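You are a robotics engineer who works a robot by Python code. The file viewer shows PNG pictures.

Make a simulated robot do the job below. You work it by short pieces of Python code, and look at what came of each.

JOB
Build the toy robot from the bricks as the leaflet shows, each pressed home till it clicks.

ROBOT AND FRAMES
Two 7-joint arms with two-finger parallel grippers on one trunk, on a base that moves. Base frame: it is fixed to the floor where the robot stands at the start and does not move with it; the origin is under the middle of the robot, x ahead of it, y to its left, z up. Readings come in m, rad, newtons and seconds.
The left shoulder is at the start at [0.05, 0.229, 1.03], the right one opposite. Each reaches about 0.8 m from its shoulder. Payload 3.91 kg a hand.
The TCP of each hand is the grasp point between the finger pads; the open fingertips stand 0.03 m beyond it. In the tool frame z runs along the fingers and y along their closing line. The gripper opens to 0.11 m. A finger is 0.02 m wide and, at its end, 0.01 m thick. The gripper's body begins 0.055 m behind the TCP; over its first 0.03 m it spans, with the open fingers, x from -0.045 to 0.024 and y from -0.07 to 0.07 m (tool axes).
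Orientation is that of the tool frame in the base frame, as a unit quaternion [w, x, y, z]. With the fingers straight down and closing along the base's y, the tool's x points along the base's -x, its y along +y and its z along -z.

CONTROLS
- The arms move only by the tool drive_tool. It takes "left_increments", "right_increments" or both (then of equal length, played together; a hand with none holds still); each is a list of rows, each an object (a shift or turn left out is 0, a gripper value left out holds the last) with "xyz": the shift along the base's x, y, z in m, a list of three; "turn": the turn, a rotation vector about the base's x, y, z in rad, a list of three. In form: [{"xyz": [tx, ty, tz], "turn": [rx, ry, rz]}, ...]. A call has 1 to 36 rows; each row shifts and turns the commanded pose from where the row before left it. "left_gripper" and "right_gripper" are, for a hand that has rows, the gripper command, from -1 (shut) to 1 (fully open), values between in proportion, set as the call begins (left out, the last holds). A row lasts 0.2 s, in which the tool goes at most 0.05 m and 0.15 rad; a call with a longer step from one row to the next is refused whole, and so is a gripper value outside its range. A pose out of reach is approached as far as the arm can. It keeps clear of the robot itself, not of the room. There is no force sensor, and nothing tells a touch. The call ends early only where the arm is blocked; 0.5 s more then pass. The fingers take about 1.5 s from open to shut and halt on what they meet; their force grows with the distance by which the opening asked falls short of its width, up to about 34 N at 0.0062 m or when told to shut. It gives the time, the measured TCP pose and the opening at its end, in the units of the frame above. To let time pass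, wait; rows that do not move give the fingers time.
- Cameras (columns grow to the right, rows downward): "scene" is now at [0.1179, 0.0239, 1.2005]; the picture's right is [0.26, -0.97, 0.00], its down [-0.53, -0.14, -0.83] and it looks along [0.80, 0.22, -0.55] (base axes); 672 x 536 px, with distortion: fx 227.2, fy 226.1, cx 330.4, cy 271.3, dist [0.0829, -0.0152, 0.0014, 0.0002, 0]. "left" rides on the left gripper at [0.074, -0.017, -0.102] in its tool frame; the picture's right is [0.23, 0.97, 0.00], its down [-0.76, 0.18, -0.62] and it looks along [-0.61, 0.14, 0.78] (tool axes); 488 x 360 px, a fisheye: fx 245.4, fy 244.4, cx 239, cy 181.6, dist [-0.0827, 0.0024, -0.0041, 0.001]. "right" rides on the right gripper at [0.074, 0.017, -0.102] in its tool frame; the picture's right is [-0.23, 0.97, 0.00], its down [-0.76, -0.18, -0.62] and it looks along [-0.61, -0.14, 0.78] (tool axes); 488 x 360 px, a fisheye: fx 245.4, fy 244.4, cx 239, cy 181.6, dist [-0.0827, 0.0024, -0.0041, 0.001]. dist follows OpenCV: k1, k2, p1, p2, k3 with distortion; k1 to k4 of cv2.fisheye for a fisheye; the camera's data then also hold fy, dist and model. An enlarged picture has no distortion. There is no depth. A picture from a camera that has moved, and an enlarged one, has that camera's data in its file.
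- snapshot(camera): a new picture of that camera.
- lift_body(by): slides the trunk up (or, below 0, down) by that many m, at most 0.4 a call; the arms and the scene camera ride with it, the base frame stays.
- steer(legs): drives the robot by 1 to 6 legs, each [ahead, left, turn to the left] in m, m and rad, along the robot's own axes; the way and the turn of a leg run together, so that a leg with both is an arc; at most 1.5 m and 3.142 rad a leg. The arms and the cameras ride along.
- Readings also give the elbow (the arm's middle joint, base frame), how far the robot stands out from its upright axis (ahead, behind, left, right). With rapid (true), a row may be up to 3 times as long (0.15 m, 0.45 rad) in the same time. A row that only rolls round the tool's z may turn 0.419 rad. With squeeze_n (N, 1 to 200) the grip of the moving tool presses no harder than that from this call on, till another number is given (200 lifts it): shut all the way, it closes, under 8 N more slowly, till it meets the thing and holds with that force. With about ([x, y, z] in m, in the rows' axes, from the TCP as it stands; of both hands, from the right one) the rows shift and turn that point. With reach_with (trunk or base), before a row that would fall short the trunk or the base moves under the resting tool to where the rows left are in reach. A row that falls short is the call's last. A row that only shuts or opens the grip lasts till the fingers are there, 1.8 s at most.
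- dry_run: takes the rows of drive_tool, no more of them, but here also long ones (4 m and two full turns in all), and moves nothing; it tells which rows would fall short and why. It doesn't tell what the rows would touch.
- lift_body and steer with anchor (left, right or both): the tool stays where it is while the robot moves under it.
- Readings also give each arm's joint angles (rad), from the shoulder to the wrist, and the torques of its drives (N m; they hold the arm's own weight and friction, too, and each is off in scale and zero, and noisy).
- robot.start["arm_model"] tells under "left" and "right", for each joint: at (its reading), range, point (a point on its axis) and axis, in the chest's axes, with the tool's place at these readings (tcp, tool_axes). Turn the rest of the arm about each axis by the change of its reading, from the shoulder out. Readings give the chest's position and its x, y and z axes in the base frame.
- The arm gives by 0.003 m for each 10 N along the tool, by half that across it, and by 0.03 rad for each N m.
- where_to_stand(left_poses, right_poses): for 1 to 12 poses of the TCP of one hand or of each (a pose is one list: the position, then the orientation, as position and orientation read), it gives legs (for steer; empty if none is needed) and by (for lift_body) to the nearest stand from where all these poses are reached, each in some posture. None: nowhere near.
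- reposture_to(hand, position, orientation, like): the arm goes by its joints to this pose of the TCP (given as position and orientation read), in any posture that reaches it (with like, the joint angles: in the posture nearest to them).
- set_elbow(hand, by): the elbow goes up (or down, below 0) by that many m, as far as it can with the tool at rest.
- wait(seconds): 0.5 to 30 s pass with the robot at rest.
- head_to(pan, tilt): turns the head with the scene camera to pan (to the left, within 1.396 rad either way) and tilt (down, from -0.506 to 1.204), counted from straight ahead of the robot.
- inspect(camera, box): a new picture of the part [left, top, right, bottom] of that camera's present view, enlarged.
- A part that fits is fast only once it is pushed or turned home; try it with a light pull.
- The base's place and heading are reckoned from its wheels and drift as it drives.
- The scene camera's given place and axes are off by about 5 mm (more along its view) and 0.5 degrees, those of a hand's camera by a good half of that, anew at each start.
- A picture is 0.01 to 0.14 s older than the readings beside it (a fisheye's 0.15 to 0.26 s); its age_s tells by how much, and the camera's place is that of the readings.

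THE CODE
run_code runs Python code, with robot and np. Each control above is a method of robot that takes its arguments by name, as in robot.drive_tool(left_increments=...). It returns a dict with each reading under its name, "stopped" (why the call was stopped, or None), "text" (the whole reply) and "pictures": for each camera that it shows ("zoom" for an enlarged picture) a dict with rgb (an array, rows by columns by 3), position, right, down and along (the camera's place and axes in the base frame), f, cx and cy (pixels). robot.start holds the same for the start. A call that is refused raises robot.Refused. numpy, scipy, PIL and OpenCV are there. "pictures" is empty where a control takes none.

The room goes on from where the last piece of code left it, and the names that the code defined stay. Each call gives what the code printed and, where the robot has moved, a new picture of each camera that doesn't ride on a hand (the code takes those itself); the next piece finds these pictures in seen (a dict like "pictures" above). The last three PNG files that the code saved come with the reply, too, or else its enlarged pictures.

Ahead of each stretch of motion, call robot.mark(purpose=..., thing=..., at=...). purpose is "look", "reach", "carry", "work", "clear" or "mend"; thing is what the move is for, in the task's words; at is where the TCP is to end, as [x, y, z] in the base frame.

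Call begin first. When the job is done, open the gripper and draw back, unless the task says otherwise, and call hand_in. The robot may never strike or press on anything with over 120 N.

Request:
begin()

```text
The code runs in /workdir/runs/start0.
time_s: 0.0
left_position: [0.415, 0.2397, 1.08]
left_orientation: [0.0, 0.0, 1.0, 0.001]
left_finger_gap: 0.1102
left_joint angles: [2.056, 0.843, -1.44, 1.676, -1.166, 2.011, -2.196]
left_joint torques: [11.02, -2.1, 5.83, -1.94, 0.01, 0.06, -0.09]
left_elbow: [0.2435, 0.4465, 1.1323]
right_position: [0.402, -0.1115, 1.0233]
right_orientation: [0.0, 0.001, 1.0, 0.0]
right_finger_gap: 0.1101
right_joint angles: [1.765, 0.545, -1.215, 1.791, -1.29, 1.97, -1.806]
right_joint torques: [12.48, 0.07, 5.9, -0.93, 0.09, 0.01, 0.09]
right_elbow: [0.3186, -0.374, 1.0892]
trunk travel left (down, up): [-0.25, 0.253]
robot x, y, heading: [-0.0018, 0.0006, -0.001]
stands out: [0.464, 0.295, 0.513, 0.44]
chest position: [0.0004, -0.0009, 1.0297]
chest axes: [[1.0, 0.0, 0.0], [0.0, 1.0, 0.0], [0.0, 0.0, 1.0]]
head pan, tilt: [0.264, 0.585]
at 0 s; pictures: scene
```

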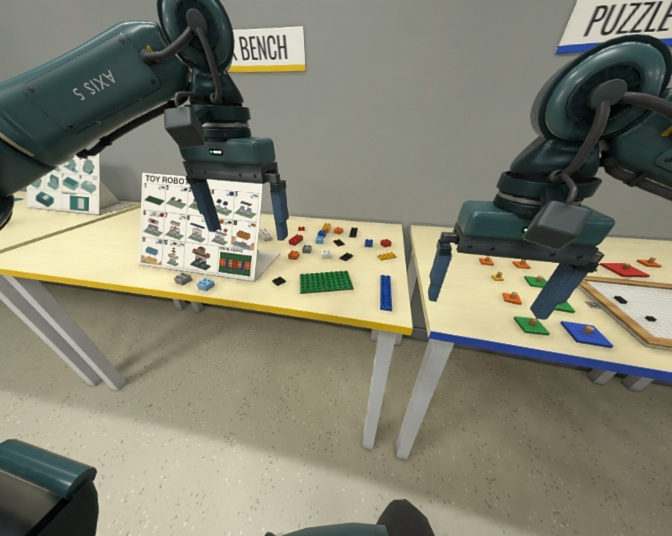

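```python
print(robot.start.keys())
print(robot.start['arm_model'])
p=robot.start['pictures']['scene']
print({k:v for k,v in p.items() if k!='rgb'})
from PIL import Image
r=robot.inspect(camera='scene',box=[130,165,280,290])
print(r['text'])
Image.fromarray(r['pictures']['zoom']['rgb']).save('a.png')
r=robot.inspect(camera='scene',box=[250,205,410,325])
Image.fromarray(r['pictures']['zoom']['rgb']).save('b.png')
r=robot.snapshot(camera='left')
print(r['text'])
Image.fromarray(r['pictures']['left']['rgb']).save('c.png')
```

```text
dict_keys(['stopped', 'text', 'time_s', 'left_position', 'left_orientation', 'left_finger_gap', 'left_joint angles', 'left_joint torques', 'left_elbow', 'right_position', 'right_orientation', 'right_finger_gap', 'right_joint angles', 'right_joint torques', 'right_elbow', 'trunk travel left (down, up)', 'robot x, y, heading', 'stands out', 'chest position', 'chest axes', 'head pan, tilt', 'pictures', 'arm_model'])
{'left': {'at': [2.05547, 0.84247, -1.43972, 1.67499, -1.16588, 2.00992, -2.19493], 'range': [[-1.15192, 2.96706], [-0.40143, 2.56563], [-2.56563, 2.56563], [0.03491, 2.51327], [-2.86234, 2.86234], [-2.00713, 2.00713], [-3.00197, 3.00197]], 'point': [[0.05, 0.1646, 0.0], [0.05, 0.229, 0.0], [0.1048, 0.2984, 0.0288], [0.2445, 0.4472, 0.1053], [0.3082, 0.3902, 0.1533], [0.4162, 0.2404, 0.2402], [0.4162, 0.2404, 0.1852]], 'axis': [[0.0, -1.0, 0.0], [-0.4659, 0.0, 0.8849], [-0.589, -0.7463, -0.3101], [0.5482, -0.087, -0.8318], [-0.5293, 0.7339, -0.4257], [0.8111, 0.5849, -0.0002], [-0.0002, 0.0006, 1.0]], 'slides': [False, False, False, False, False, False, False], 'tcp': [0.4162, 0.2403, 0.0502], 'tool_axes': [[-1.0, -0.0005, -0.0002], [-0.0005, 1.0, -0.0006], [0.0002, -0.0006, -1.0]]}, 'right': {'at': [1.76453, 0.54472, -1.21492, 1.79106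, -1.28945, 1.9703, -1.80729], 'range': [[-1.15192, 2.96706], [-0.40143, 2.56563], [-2.56563, 2.56563], [0.03491, 2.51327], [-2.86234, 2.86234], [-2.00713, 2.00713], [-3.00197, 3.00197]], 'point': [[0.05, -0.1646, 0.0], [0.05, -0.229, 0.0], [0.1281, -0.2772, 0.0153], [0.3184, -0.3736, 0.0598], [0.3573, -0.2942, 0.1022], [0.4014, -0.1115, 0.1816], [0.4014, -0.1115, 0.1266]], 'axis': [[0.0, -1.0, 0.0], [0.1926, 0.0, -0.9813], [0.8393, -0.5182, 0.1647], [-0.3577, -0.298, 0.885], [0.2161, 0.8955, 0.389], [-0.9721, 0.2347, -0.0002], [0.0002, -0.0001, -1.0]], 'slides': [False, False, False, False, False, False, False], 'tcp': [0.4014, -0.1116, -0.0084], 'tool_axes': [[-1.0, 0.0005, -0.0002], [0.0005, 1.0, -0.0001], [0.0002, -0.0001, -1.0]]}}
{'position': array([0.1179, 0.0239, 1.2005]), 'right': array([ 0.2613, -0.9653,  0.    ]), 'down': array([-0.5331, -0.1443, -0.8336]), 'along': array([ 0.8047,  0.2178, -0.5523]), 'f': 227.2, 'cx': 330.4, 'cy': 271.3, 'fy': 226.1, 'dist': array([ 0.0829, -0.0152,  0.0014,  0.0002,  0.    ]), 'model': 'radial', 'age_s': 0.025}
4.35 times; it has an f, cx and cy of its own
taken
at 0 s; pictures: a.png, b.png, c.png
```

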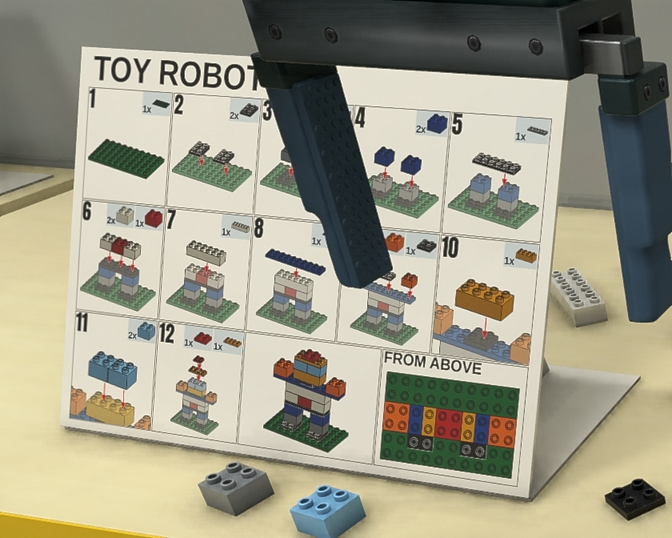

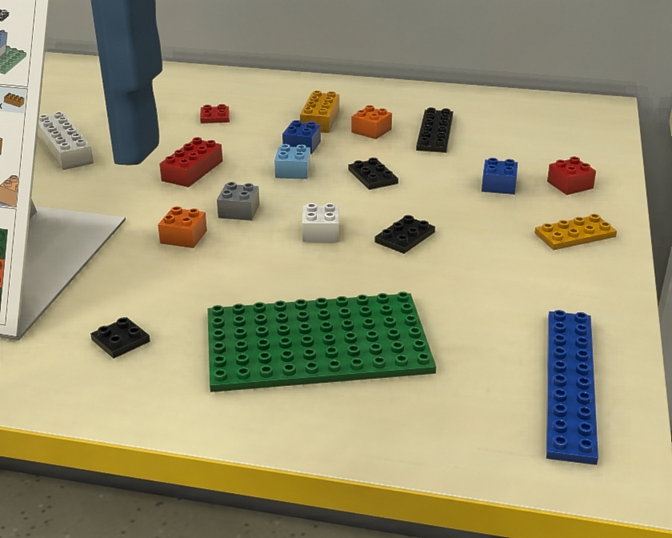

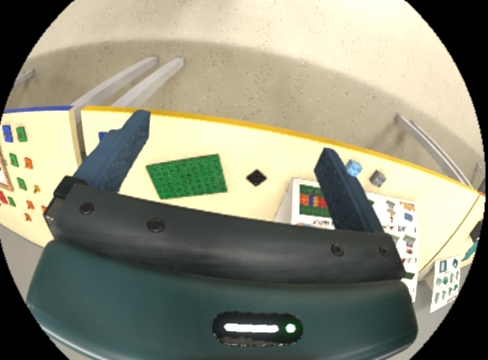

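```python
def zoom(cam,box,name=None,scale=1):
    r=robot.inspect(camera=cam,box=[int(b) for b in box])
    z=r['pictures']['zoom']
    if name:
        im=Image.fromarray(z['rgb'])
        if scale!=1: im=im.resize((int(im.width*scale),int(im.height*scale)),Image.LANCZOS)
        im.save(name)
    return z
z=zoom('scene',[138,178,213,238],'a.png',1.6)
print({k:v for k,v in z.items() if k!='rgb'},z['rgb'].shape)
z=zoom('scene',[190,178,265,238],'b.png',1.6)
z=zoom('left',[280,170,425,290],'c.png',2)
print({k:v for k,v in z.items() if k!='rgb'},z['rgb'].shape)
```

```text
{'position': array([0.1179, 0.0239, 1.2005]), 'right': array([ 0.2613, -0.9653,  0.    ]), 'down': array([-0.5331, -0.1443, -0.8336]), 'along': array([ 0.8047,  0.2178, -0.5523]), 'f': 2072.0, 'cx': 1692.6, 'cy': 830.7, 'age_s': 0.025} (538, 672, 3)
{'position': array([0.3423, 0.2235, 1.1847]), 'right': array([-0.2256,  0.9742, -0.0014]), 'down': array([0.7617, 0.1773, 0.6231]), 'along': array([ 0.6074,  0.1396, -0.7821]), 'f': 471.2, 'cx': -79.8, 'cy': 92.9, 'age_s': 0.227} (488, 488, 3)
at 0 s; pictures: a.png, b.png, c.png
```

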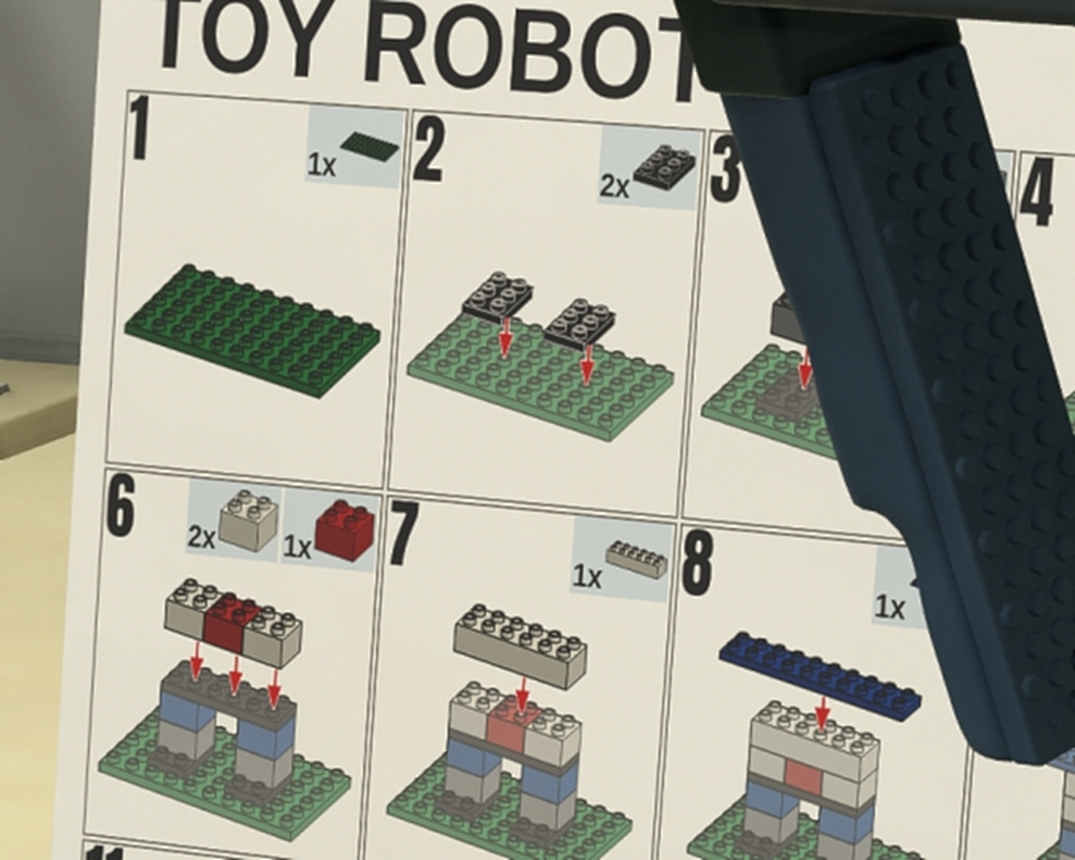

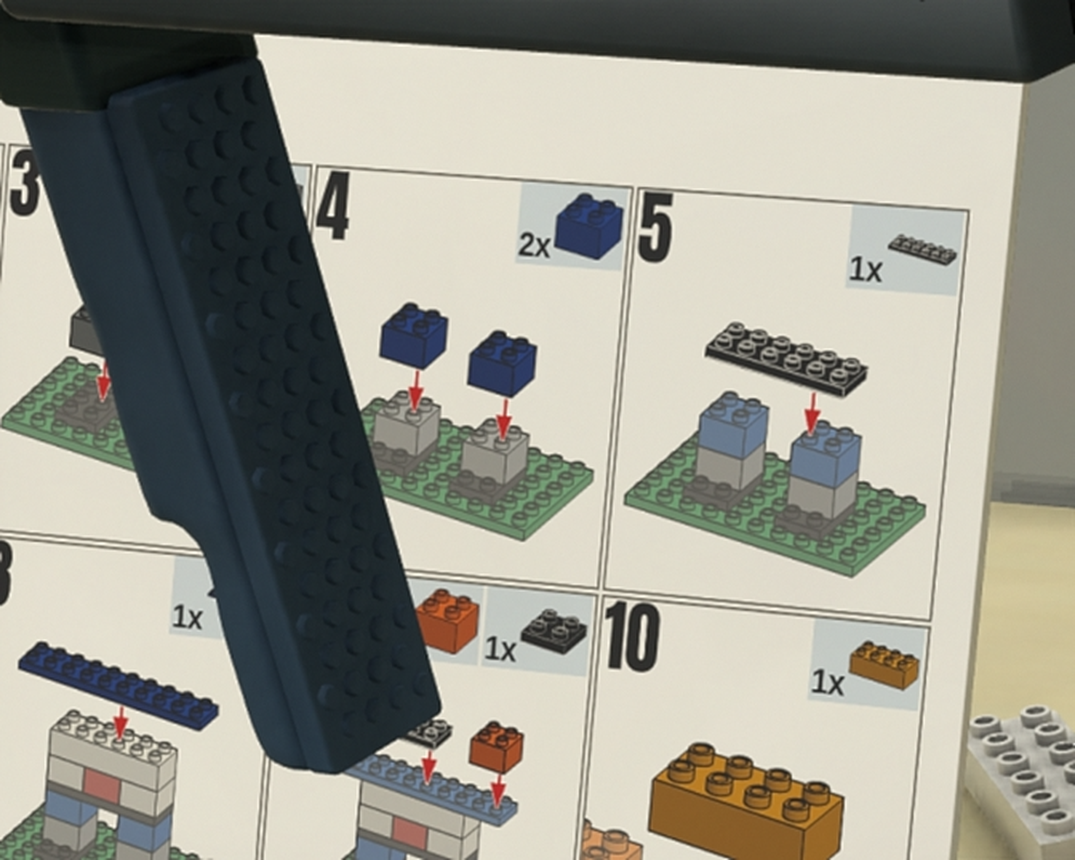

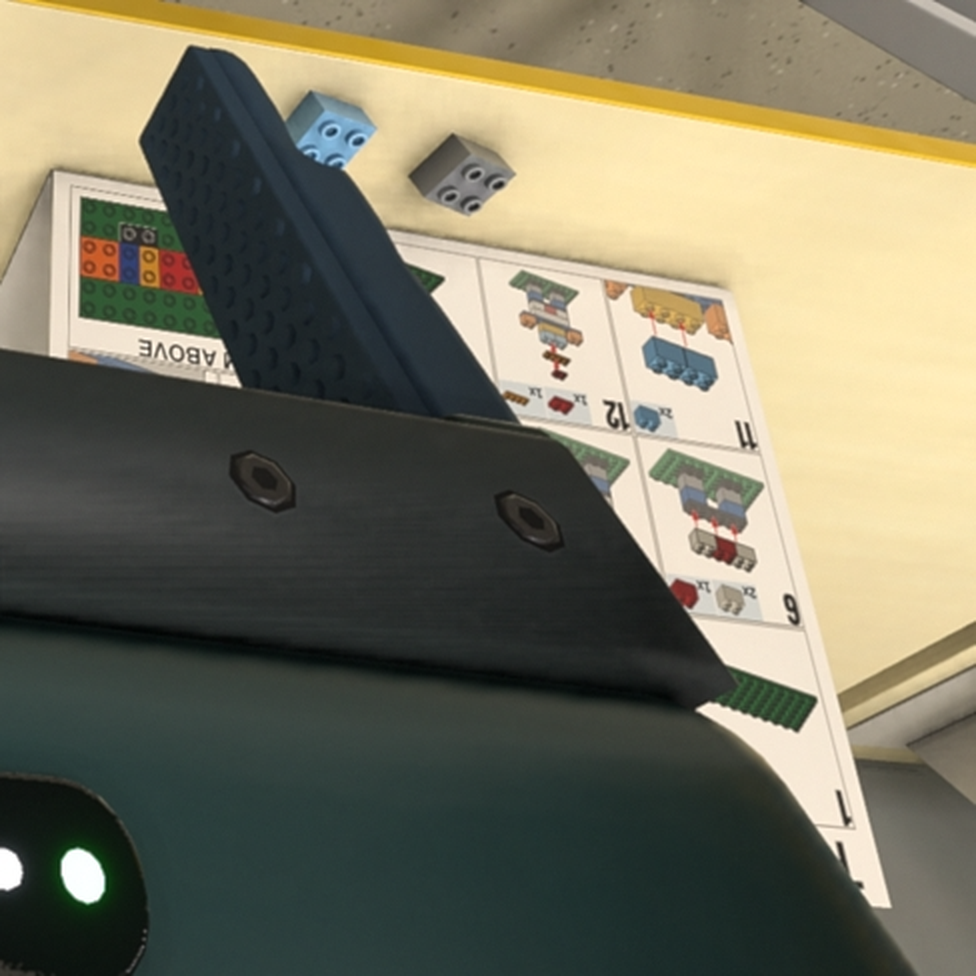

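```python
z=zoom('scene',[136,228,206,284],'a.png',1.6)
z=zoom('scene',[190,228,260,284],'b.png',1.6)
r=robot.snapshot(camera='right')
Image.fromarray(r['pictures']['right']['rgb']).resize((976,720)).save('c.png')
print({k:v for k,v in r['pictures']['right'].items() if k!='rgb'})
```

```text
{'position': array([ 0.3262, -0.0947,  1.1233]), 'right': array([ 2.288e-01,  9.734e-01, -6.000e-04]), 'down': array([ 0.7615, -0.1785,  0.623 ]), 'along': array([ 0.6065, -0.143 , -0.7821]), 'f': 245.4, 'cx': 239.0, 'cy': 181.6, 'fy': 244.4, 'dist': array([-0.0827,  0.0024, -0.0041,  0.001 ]), 'model': 'fisheye', 'age_s': 0.211}
at 0 s; pictures: a.png, b.png, c.png
```

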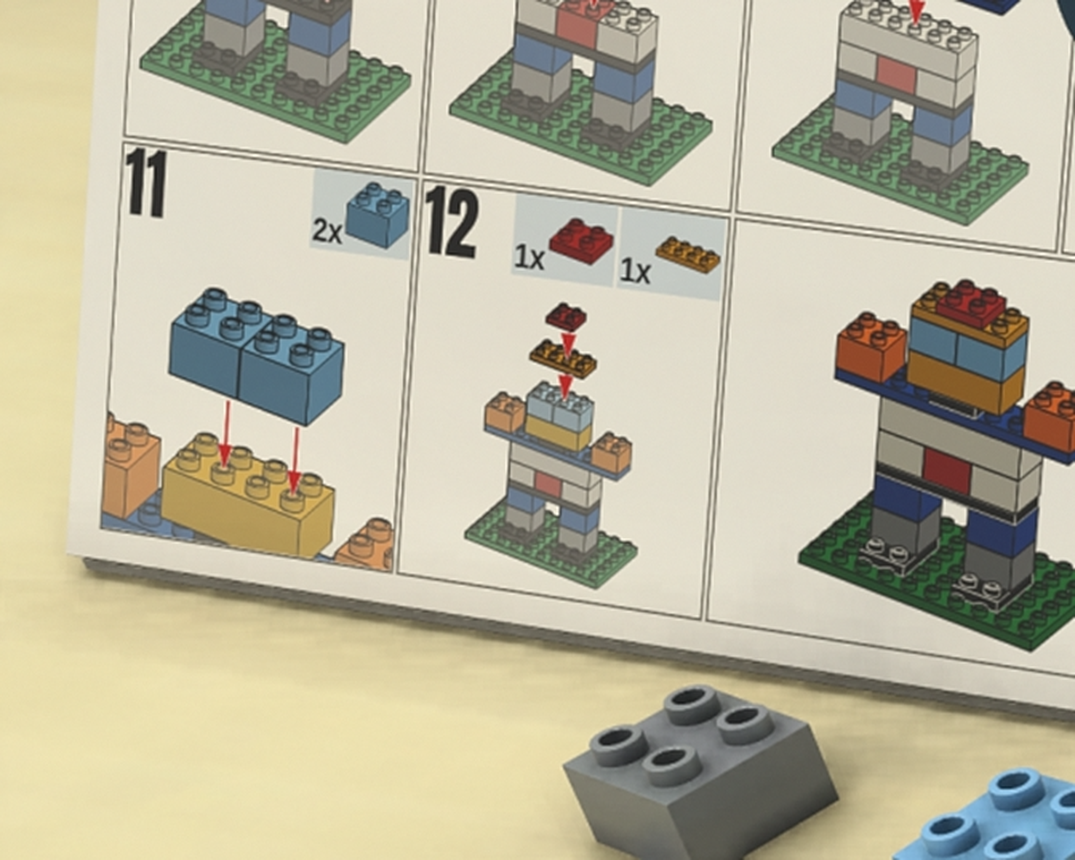

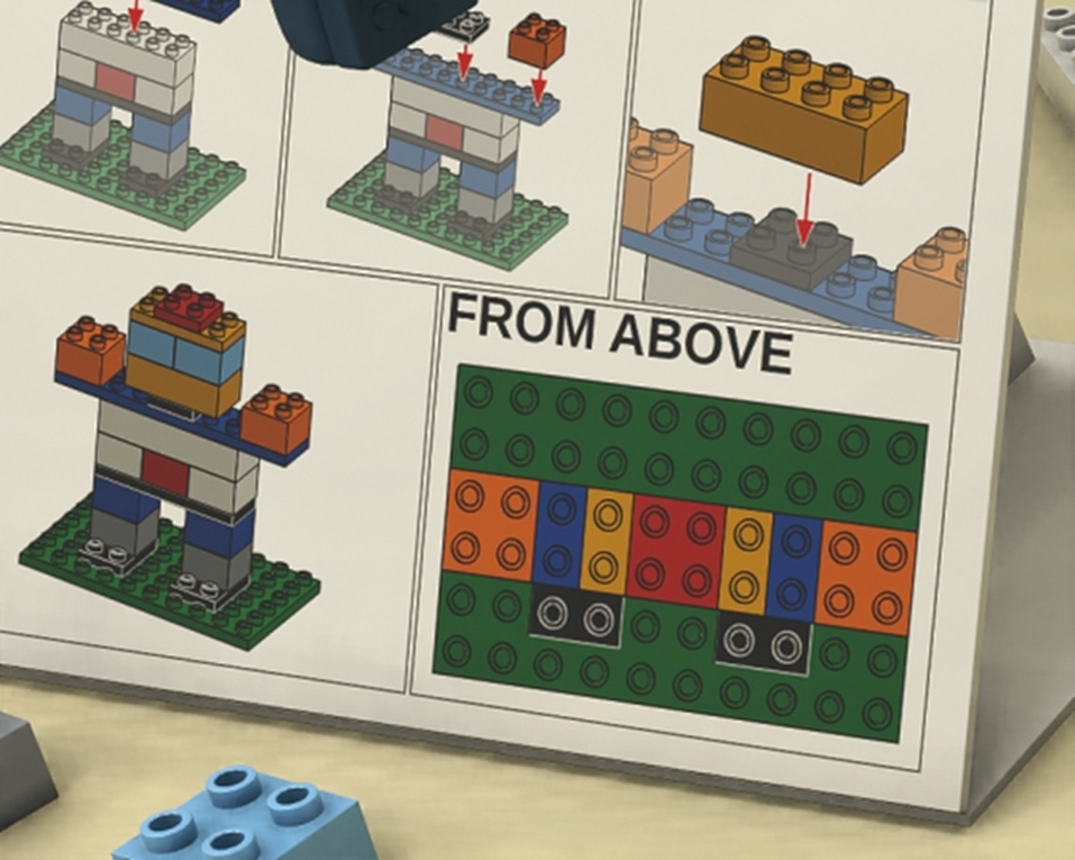

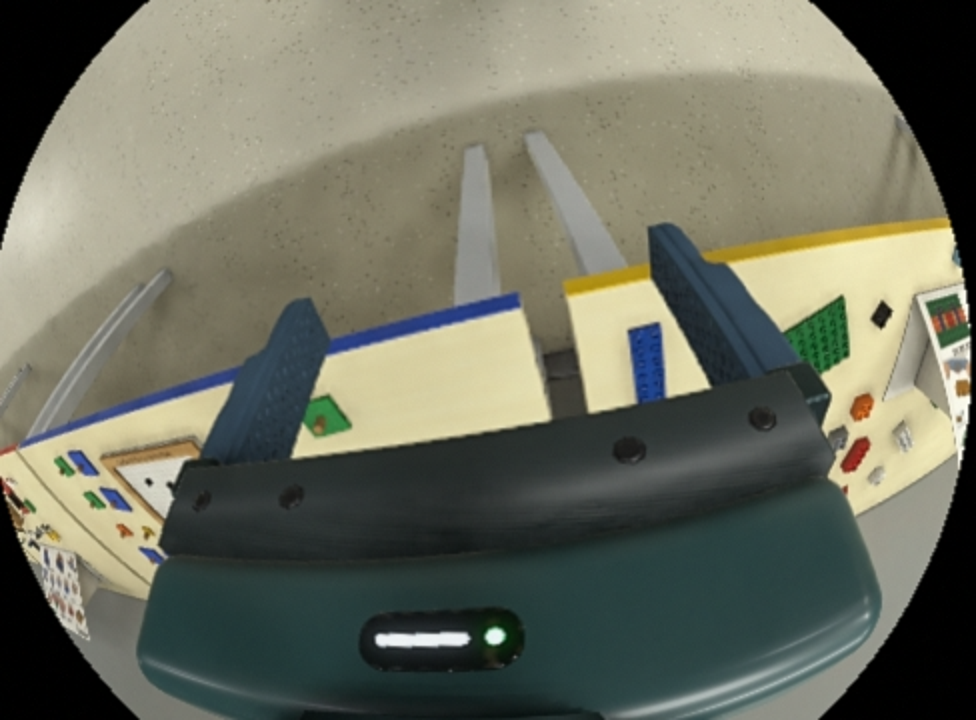

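```python
import cv2, pickle, os
from scipy.spatial.transform import Rotation as Rot
from scipy.optimize import least_squares
np.set_printoptions(precision=4,suppress=True,linewidth=160)
zs=zoom('scene',[290,250,365,310],'a.png',1.5)
zl=zoom('left',[140,130,240,220],'b.png',2)
zr=zoom('right',[380,130,480,260],'c.png',2)
for z in (zs,zl,zr): print({k:v for k,v in z.items() if k!='rgb'},z['rgb'].shape)
print(os.listdir('.'))
import sys; print(sys.version); 
try:
    import numba; print('numba')
except Exception as e: print(e)
print(os.cpu_count())
```

```text
{'position': array([0.1179, 0.0239, 1.2005]), 'right': array([ 0.2613, -0.9653,  0.    ]), 'down': array([-0.5331, -0.1443, -0.8336]), 'along': array([ 0.8047,  0.2178, -0.5523]), 'f': 2030.4, 'cx': 361.9, 'cy': 190.8, 'age_s': 0.025} (538, 672, 3)
{'position': array([0.3423, 0.2235, 1.1847]), 'right': array([-0.2256,  0.9742, -0.0014]), 'down': array([0.7617, 0.1773, 0.6231]), 'along': array([ 0.6074,  0.1396, -0.7821]), 'f': 1091.3, 'cx': 483.3, 'cy': 276.9, 'age_s': 0.227} (488, 488, 3)
{'position': array([ 0.3262, -0.0947,  1.1233]), 'right': array([ 0.2288,  0.9734, -0.0006]), 'down': array([ 0.7615, -0.1785,  0.623 ]), 'along': array([ 0.6065, -0.143 , -0.7821]), 'f': 113.8, 'cx': 243.8, 'cy': 243.8, 'age_s': 0.211} (488, 488, 3)
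['now.json', '.link', '.new', 'a.png', '.mark', 'c.png', '.shown', 'printed.txt', 'pics', 'b.png']
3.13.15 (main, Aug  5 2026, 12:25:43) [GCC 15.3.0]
No module named 'numba'
2
at 0 s; pictures: a.png, b.png, c.png
```

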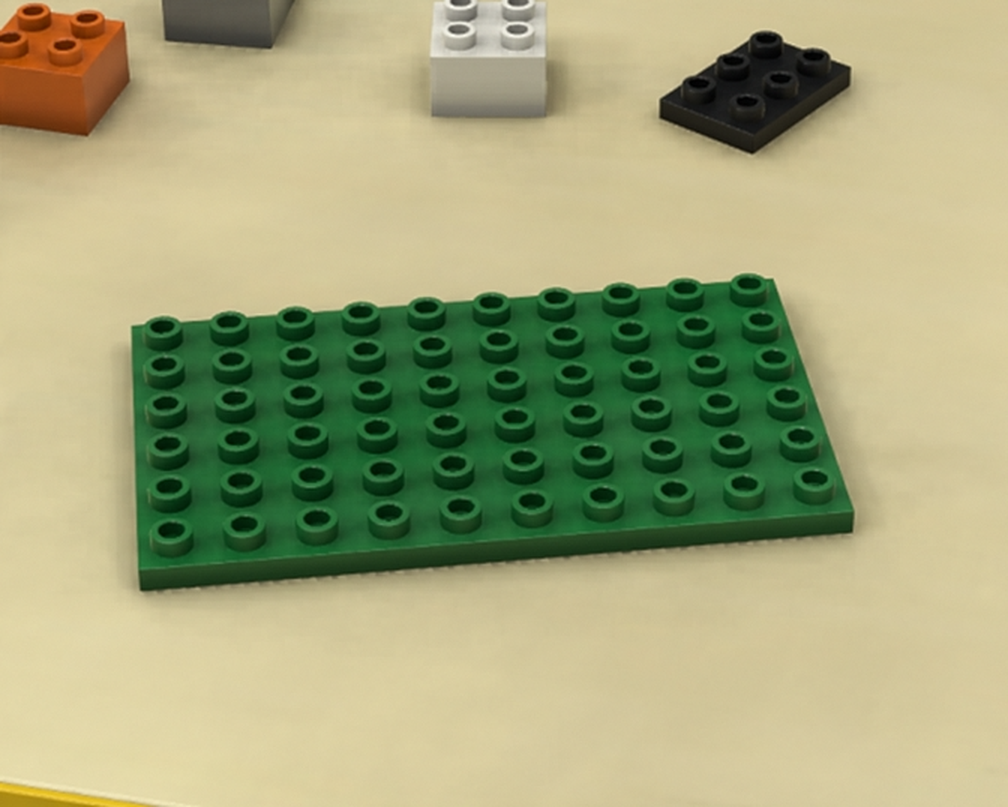

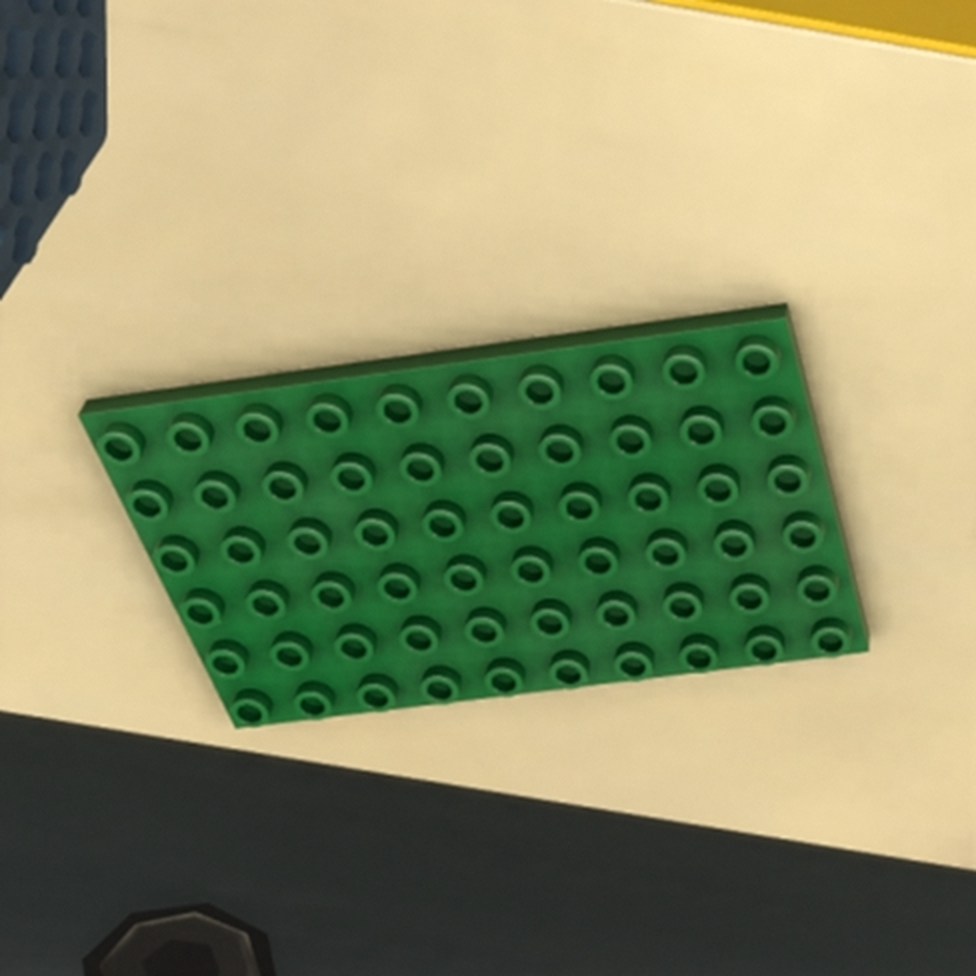

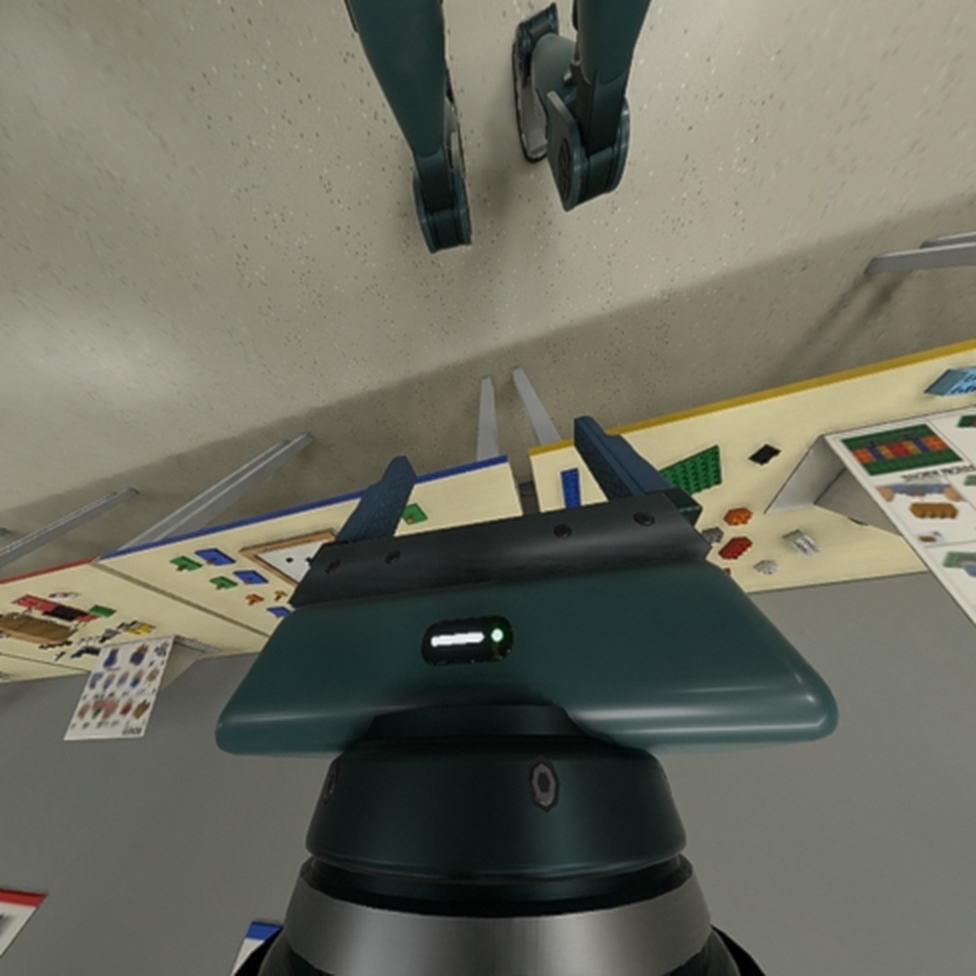

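```python
def camR(z): 
    R=np.array([z['right'],z['down'],z['along']]).T
    u,s,vt=np.linalg.svd(R); return u@vt
def ray(z,u,v):
    d=camR(z)@np.array([(u-z['cx'])/z['f'],(v-z['cy'])/z['f'],1]); return np.array(z['position']),d/np.linalg.norm(d)
def tri(rays):
    A=np.zeros((3,3));b=np.zeros(3)
    for o,d in rays:
        M=np.eye(3)-np.outer(d,d);A+=M;b+=M@o
    p=np.linalg.solve(A,b)
    return p,[np.linalg.norm(np.cross(p-o,d)) for o,d in rays]
def onz(z,u,v,h):
    o,d=ray(z,u,v); return o+d*(h-o[2])/d[2]
S=[(139,571),(853,511),(773,279),(132,326)]
L=[(790,318),(80,414),(236,728),(868,651)]
P=[]
for s,l in zip(S,L):
    p,e=tri([ray(zs,s[0]/1.5,s[1]/1.5),ray(zl,l[0]/2,l[1]/2)]);P.append(p);print(p,e)
P=np.array(P)
print(np.linalg.norm(P-np.roll(P,1,0),axis=1))
zt=zoom('scene',[250,205,410,325])
H=P[:,2].mean()-0.0064
for n,(u,v) in dict(w26=(65,145),redpl=(214,115),red24=(190,165),yel=(320,112),or1=(371,122),bl26=(435,130),blue1=(301,136),lb1=(292,162),k23a=(372,173),blue2=(500,176),red=(571,176),grey=(238,202),or2=(183,228),white=(320,224),k23b=(405,233),ypl=(575,232),k22=(120,337),b210=(572,385)).items():
    print(n,onz(zt,u,v,H+.008))
for u,v in [(0,430),(672,530),(636,97),(100,55),(20,335),(125,217)]: print('tab',onz(zt,u,v,H))
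z=zoom('scene',[130,165,280,290])
for u,v in [(236,490),(326,513),(530,498),(62,428),(640,378)]: print(onz(z,u,v,H))
```

```text
[0.5992 0.2444 0.7809] [np.float64(0.00166489034342058), np.float64(0.0016648903434207552)]
[0.654  0.096  0.7876] [np.float64(0.00249229761998877), np.float64(0.0024922976199884695)]
[0.7425 0.1319 0.7873] [np.float64(0.002996731325029455), np.float64(0.0029967313250296806)]
[0.6875 0.2802 0.782 ] [np.float64(0.0025162319785616252), np.float64(0.00251623197856155)]
[0.0954 0.1583 0.0955 0.1582]
w26 [0.9169 0.528  0.786 ]
redpl [1.0289 0.4096 0.786 ]
red24 [0.907  0.3872 0.786 ]
yel [1.0669 0.3008 0.786 ]
or1 [1.055  0.2407 0.786 ]
bl26 [1.0523 0.1709 0.786 ]
blue1 [1.0009 0.3024 0.786 ]
lb1 [0.9395 0.2929 0.786 ]
k23a [0.9365 0.2112 0.786 ]
blue2 [0.9623 0.0914 0.786 ]
red [0.98   0.0258 0.786 ]
grey [0.8469 0.3154 0.786 ]
or2 [0.7891 0.3451 0.786 ]
white [0.8271 0.2319 0.786 ]
k23b [0.8311 0.1568 0.786 ]
ypl [0.8712 0.0153 0.786 ]
k22 [0.627  0.3266 0.786 ]
b210 [0.6566 0.004  0.786 ]
tab [0.5214 0.3624 0.778 ]
tab [ 0.5461 -0.0612  0.778 ]
tab [ 1.2225 -0.033   0.778 ]
tab [1.1892 0.6274 0.778 ]
tab [0.6197 0.4057 0.778 ]
tab [0.8071 0.4098 0.778 ]
[0.5702 0.6206 0.778 ]
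[0.5636 0.5371 0.778 ]
[0.6178 0.4064 0.778 ]
[0.6049 0.8228 0.778 ]
[0.8034 0.4079 0.778 ]
at 0 s; pictures: 014_zoom.png, 015_zoom.png
```

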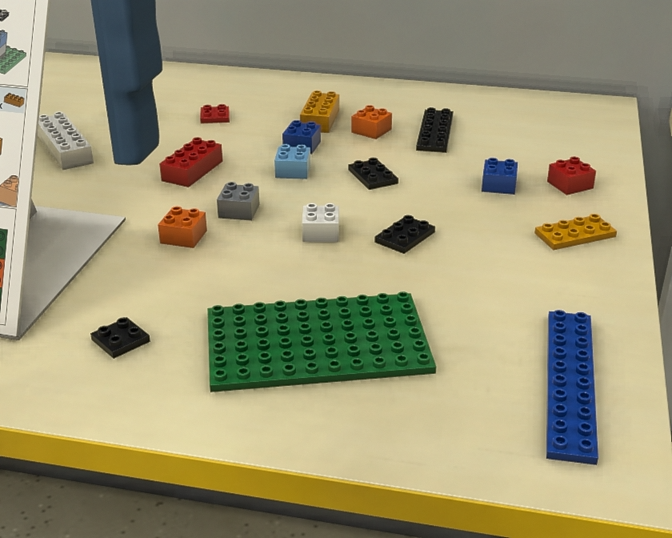

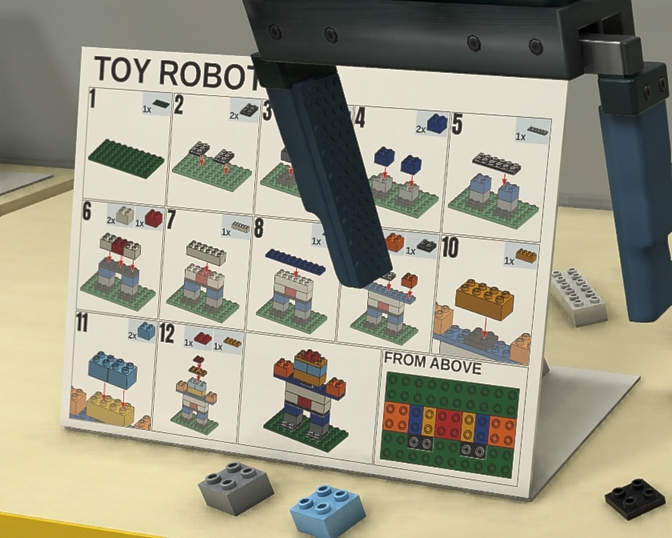

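```python
def Rdown(yaw):
    # yaw=0: tool x=-X, y=+Y, z=-Z
    return Rot.from_euler('z',yaw).as_matrix()@np.diag([-1.,1,-1])
def quat(R):
    q=Rot.from_matrix(R).as_quat(); return [float(q[3]),float(q[0]),float(q[1]),float(q[2])]
def Rq(q): return Rot.from_quat([q[1],q[2],q[3],q[0]]).as_matrix()
def pose(x,y,z,yaw=0): return [x,y,z]+quat(Rdown(yaw))
for lp,rp in [([pose(1.067,.3,.805)],None),([pose(1.067,.3,.805),pose(.67,.19,.81),pose(.57,.62,.81),pose(.92,.53,.81)],[pose(1.05,.17,.805),pose(.98,.026,.805),pose(.67,.19,.81),pose(.66,0,.81)]),([pose(.93,.21,.805)],None)]:
    try:
        kw={}
        if lp: kw['left_poses']=lp
        if rp: kw['right_poses']=rp
        r=robot.where_to_stand(**kw); print(r['text'])
    except Exception as e: print(e)
r=robot.snapshot(camera='scene')
z=zoom('scene',[0,300,672,536],'a.png',1.5)
```

```text
legs: [[0.3, 0.225, 0.0], [0.0, 0.0, -1.047]]
by: 0.0
legs: None
by: None
legs: [[0.225, 0.075, 0.0], [0.0, 0.0, -1.047]]
by: 0.0
at 0 s; pictures: scene, a.png
```

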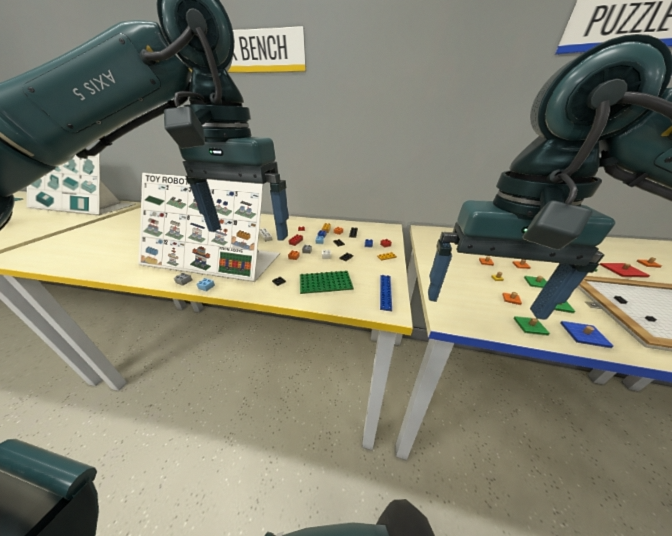

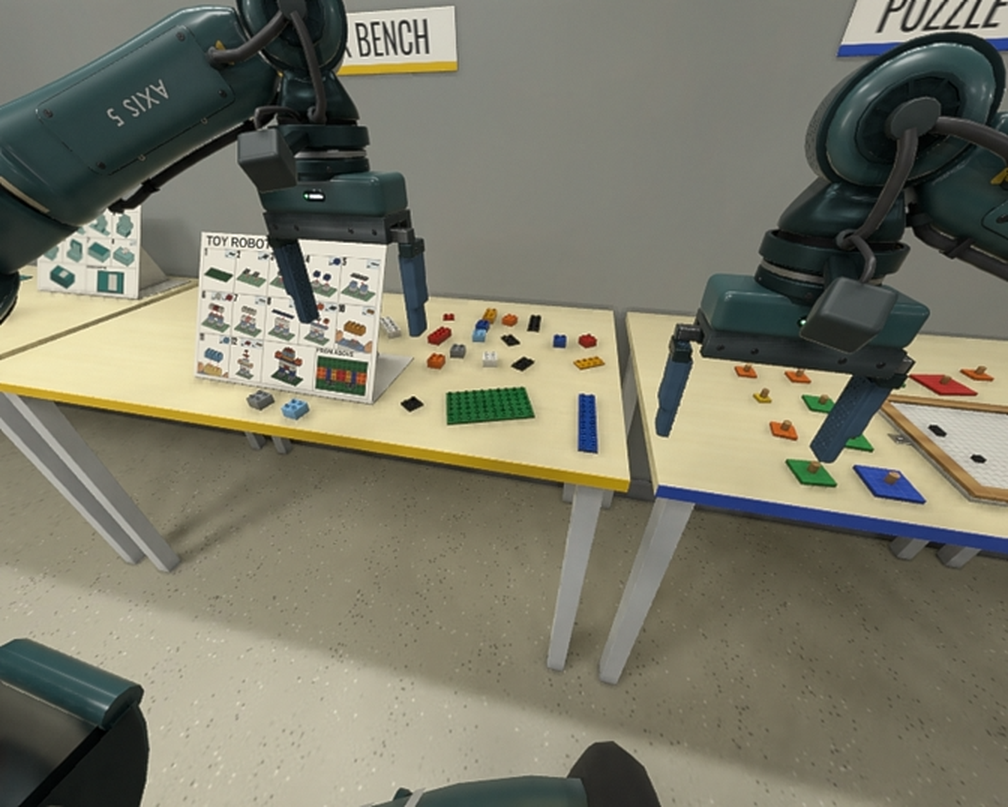

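```python
for x in [0.85,0.9,0.93,0.96,0.99,1.02,1.05,1.08]:
    r=robot.where_to_stand(left_poses=[pose(x,.48,.805)],right_poses=[pose(x,.02,.805)]); print(x,r['legs'],r['by'])
zl2=zoom('left',[0,0,488,360],'a.png',2)
print({k:v for k,v in zl2.items() if k!='rgb'})
r=robot.snapshot(camera='left')
Image.fromarray(r['pictures']['left']['rgb']).resize((976,720)).save('b.png')
```

```text
0.85 [[0.375, 0.3, 0.0]] 0.0
0.9 [[0.375, 0.3, 0.0]] 0.0
0.93 [[0.375, 0.3, 0.0]] 0.0
0.96 [[0.375, 0.3, 0.0]] 0.0
0.99 [[0.375, 0.3, 0.0]] 0.0
1.02 None None
1.05 None None
1.08 None None
{'position': array([0.3423, 0.2235, 1.1847]), 'right': array([-0.2256,  0.9742, -0.0014]), 'down': array([0.7617, 0.1773, 0.6231]), 'along': array([ 0.6074,  0.1396, -0.7821]), 'f': 113.8, 'cx': 243.8, 'cy': 243.8, 'age_s': 0.227}
at 0 s; pictures: scene, a.png, b.png
```

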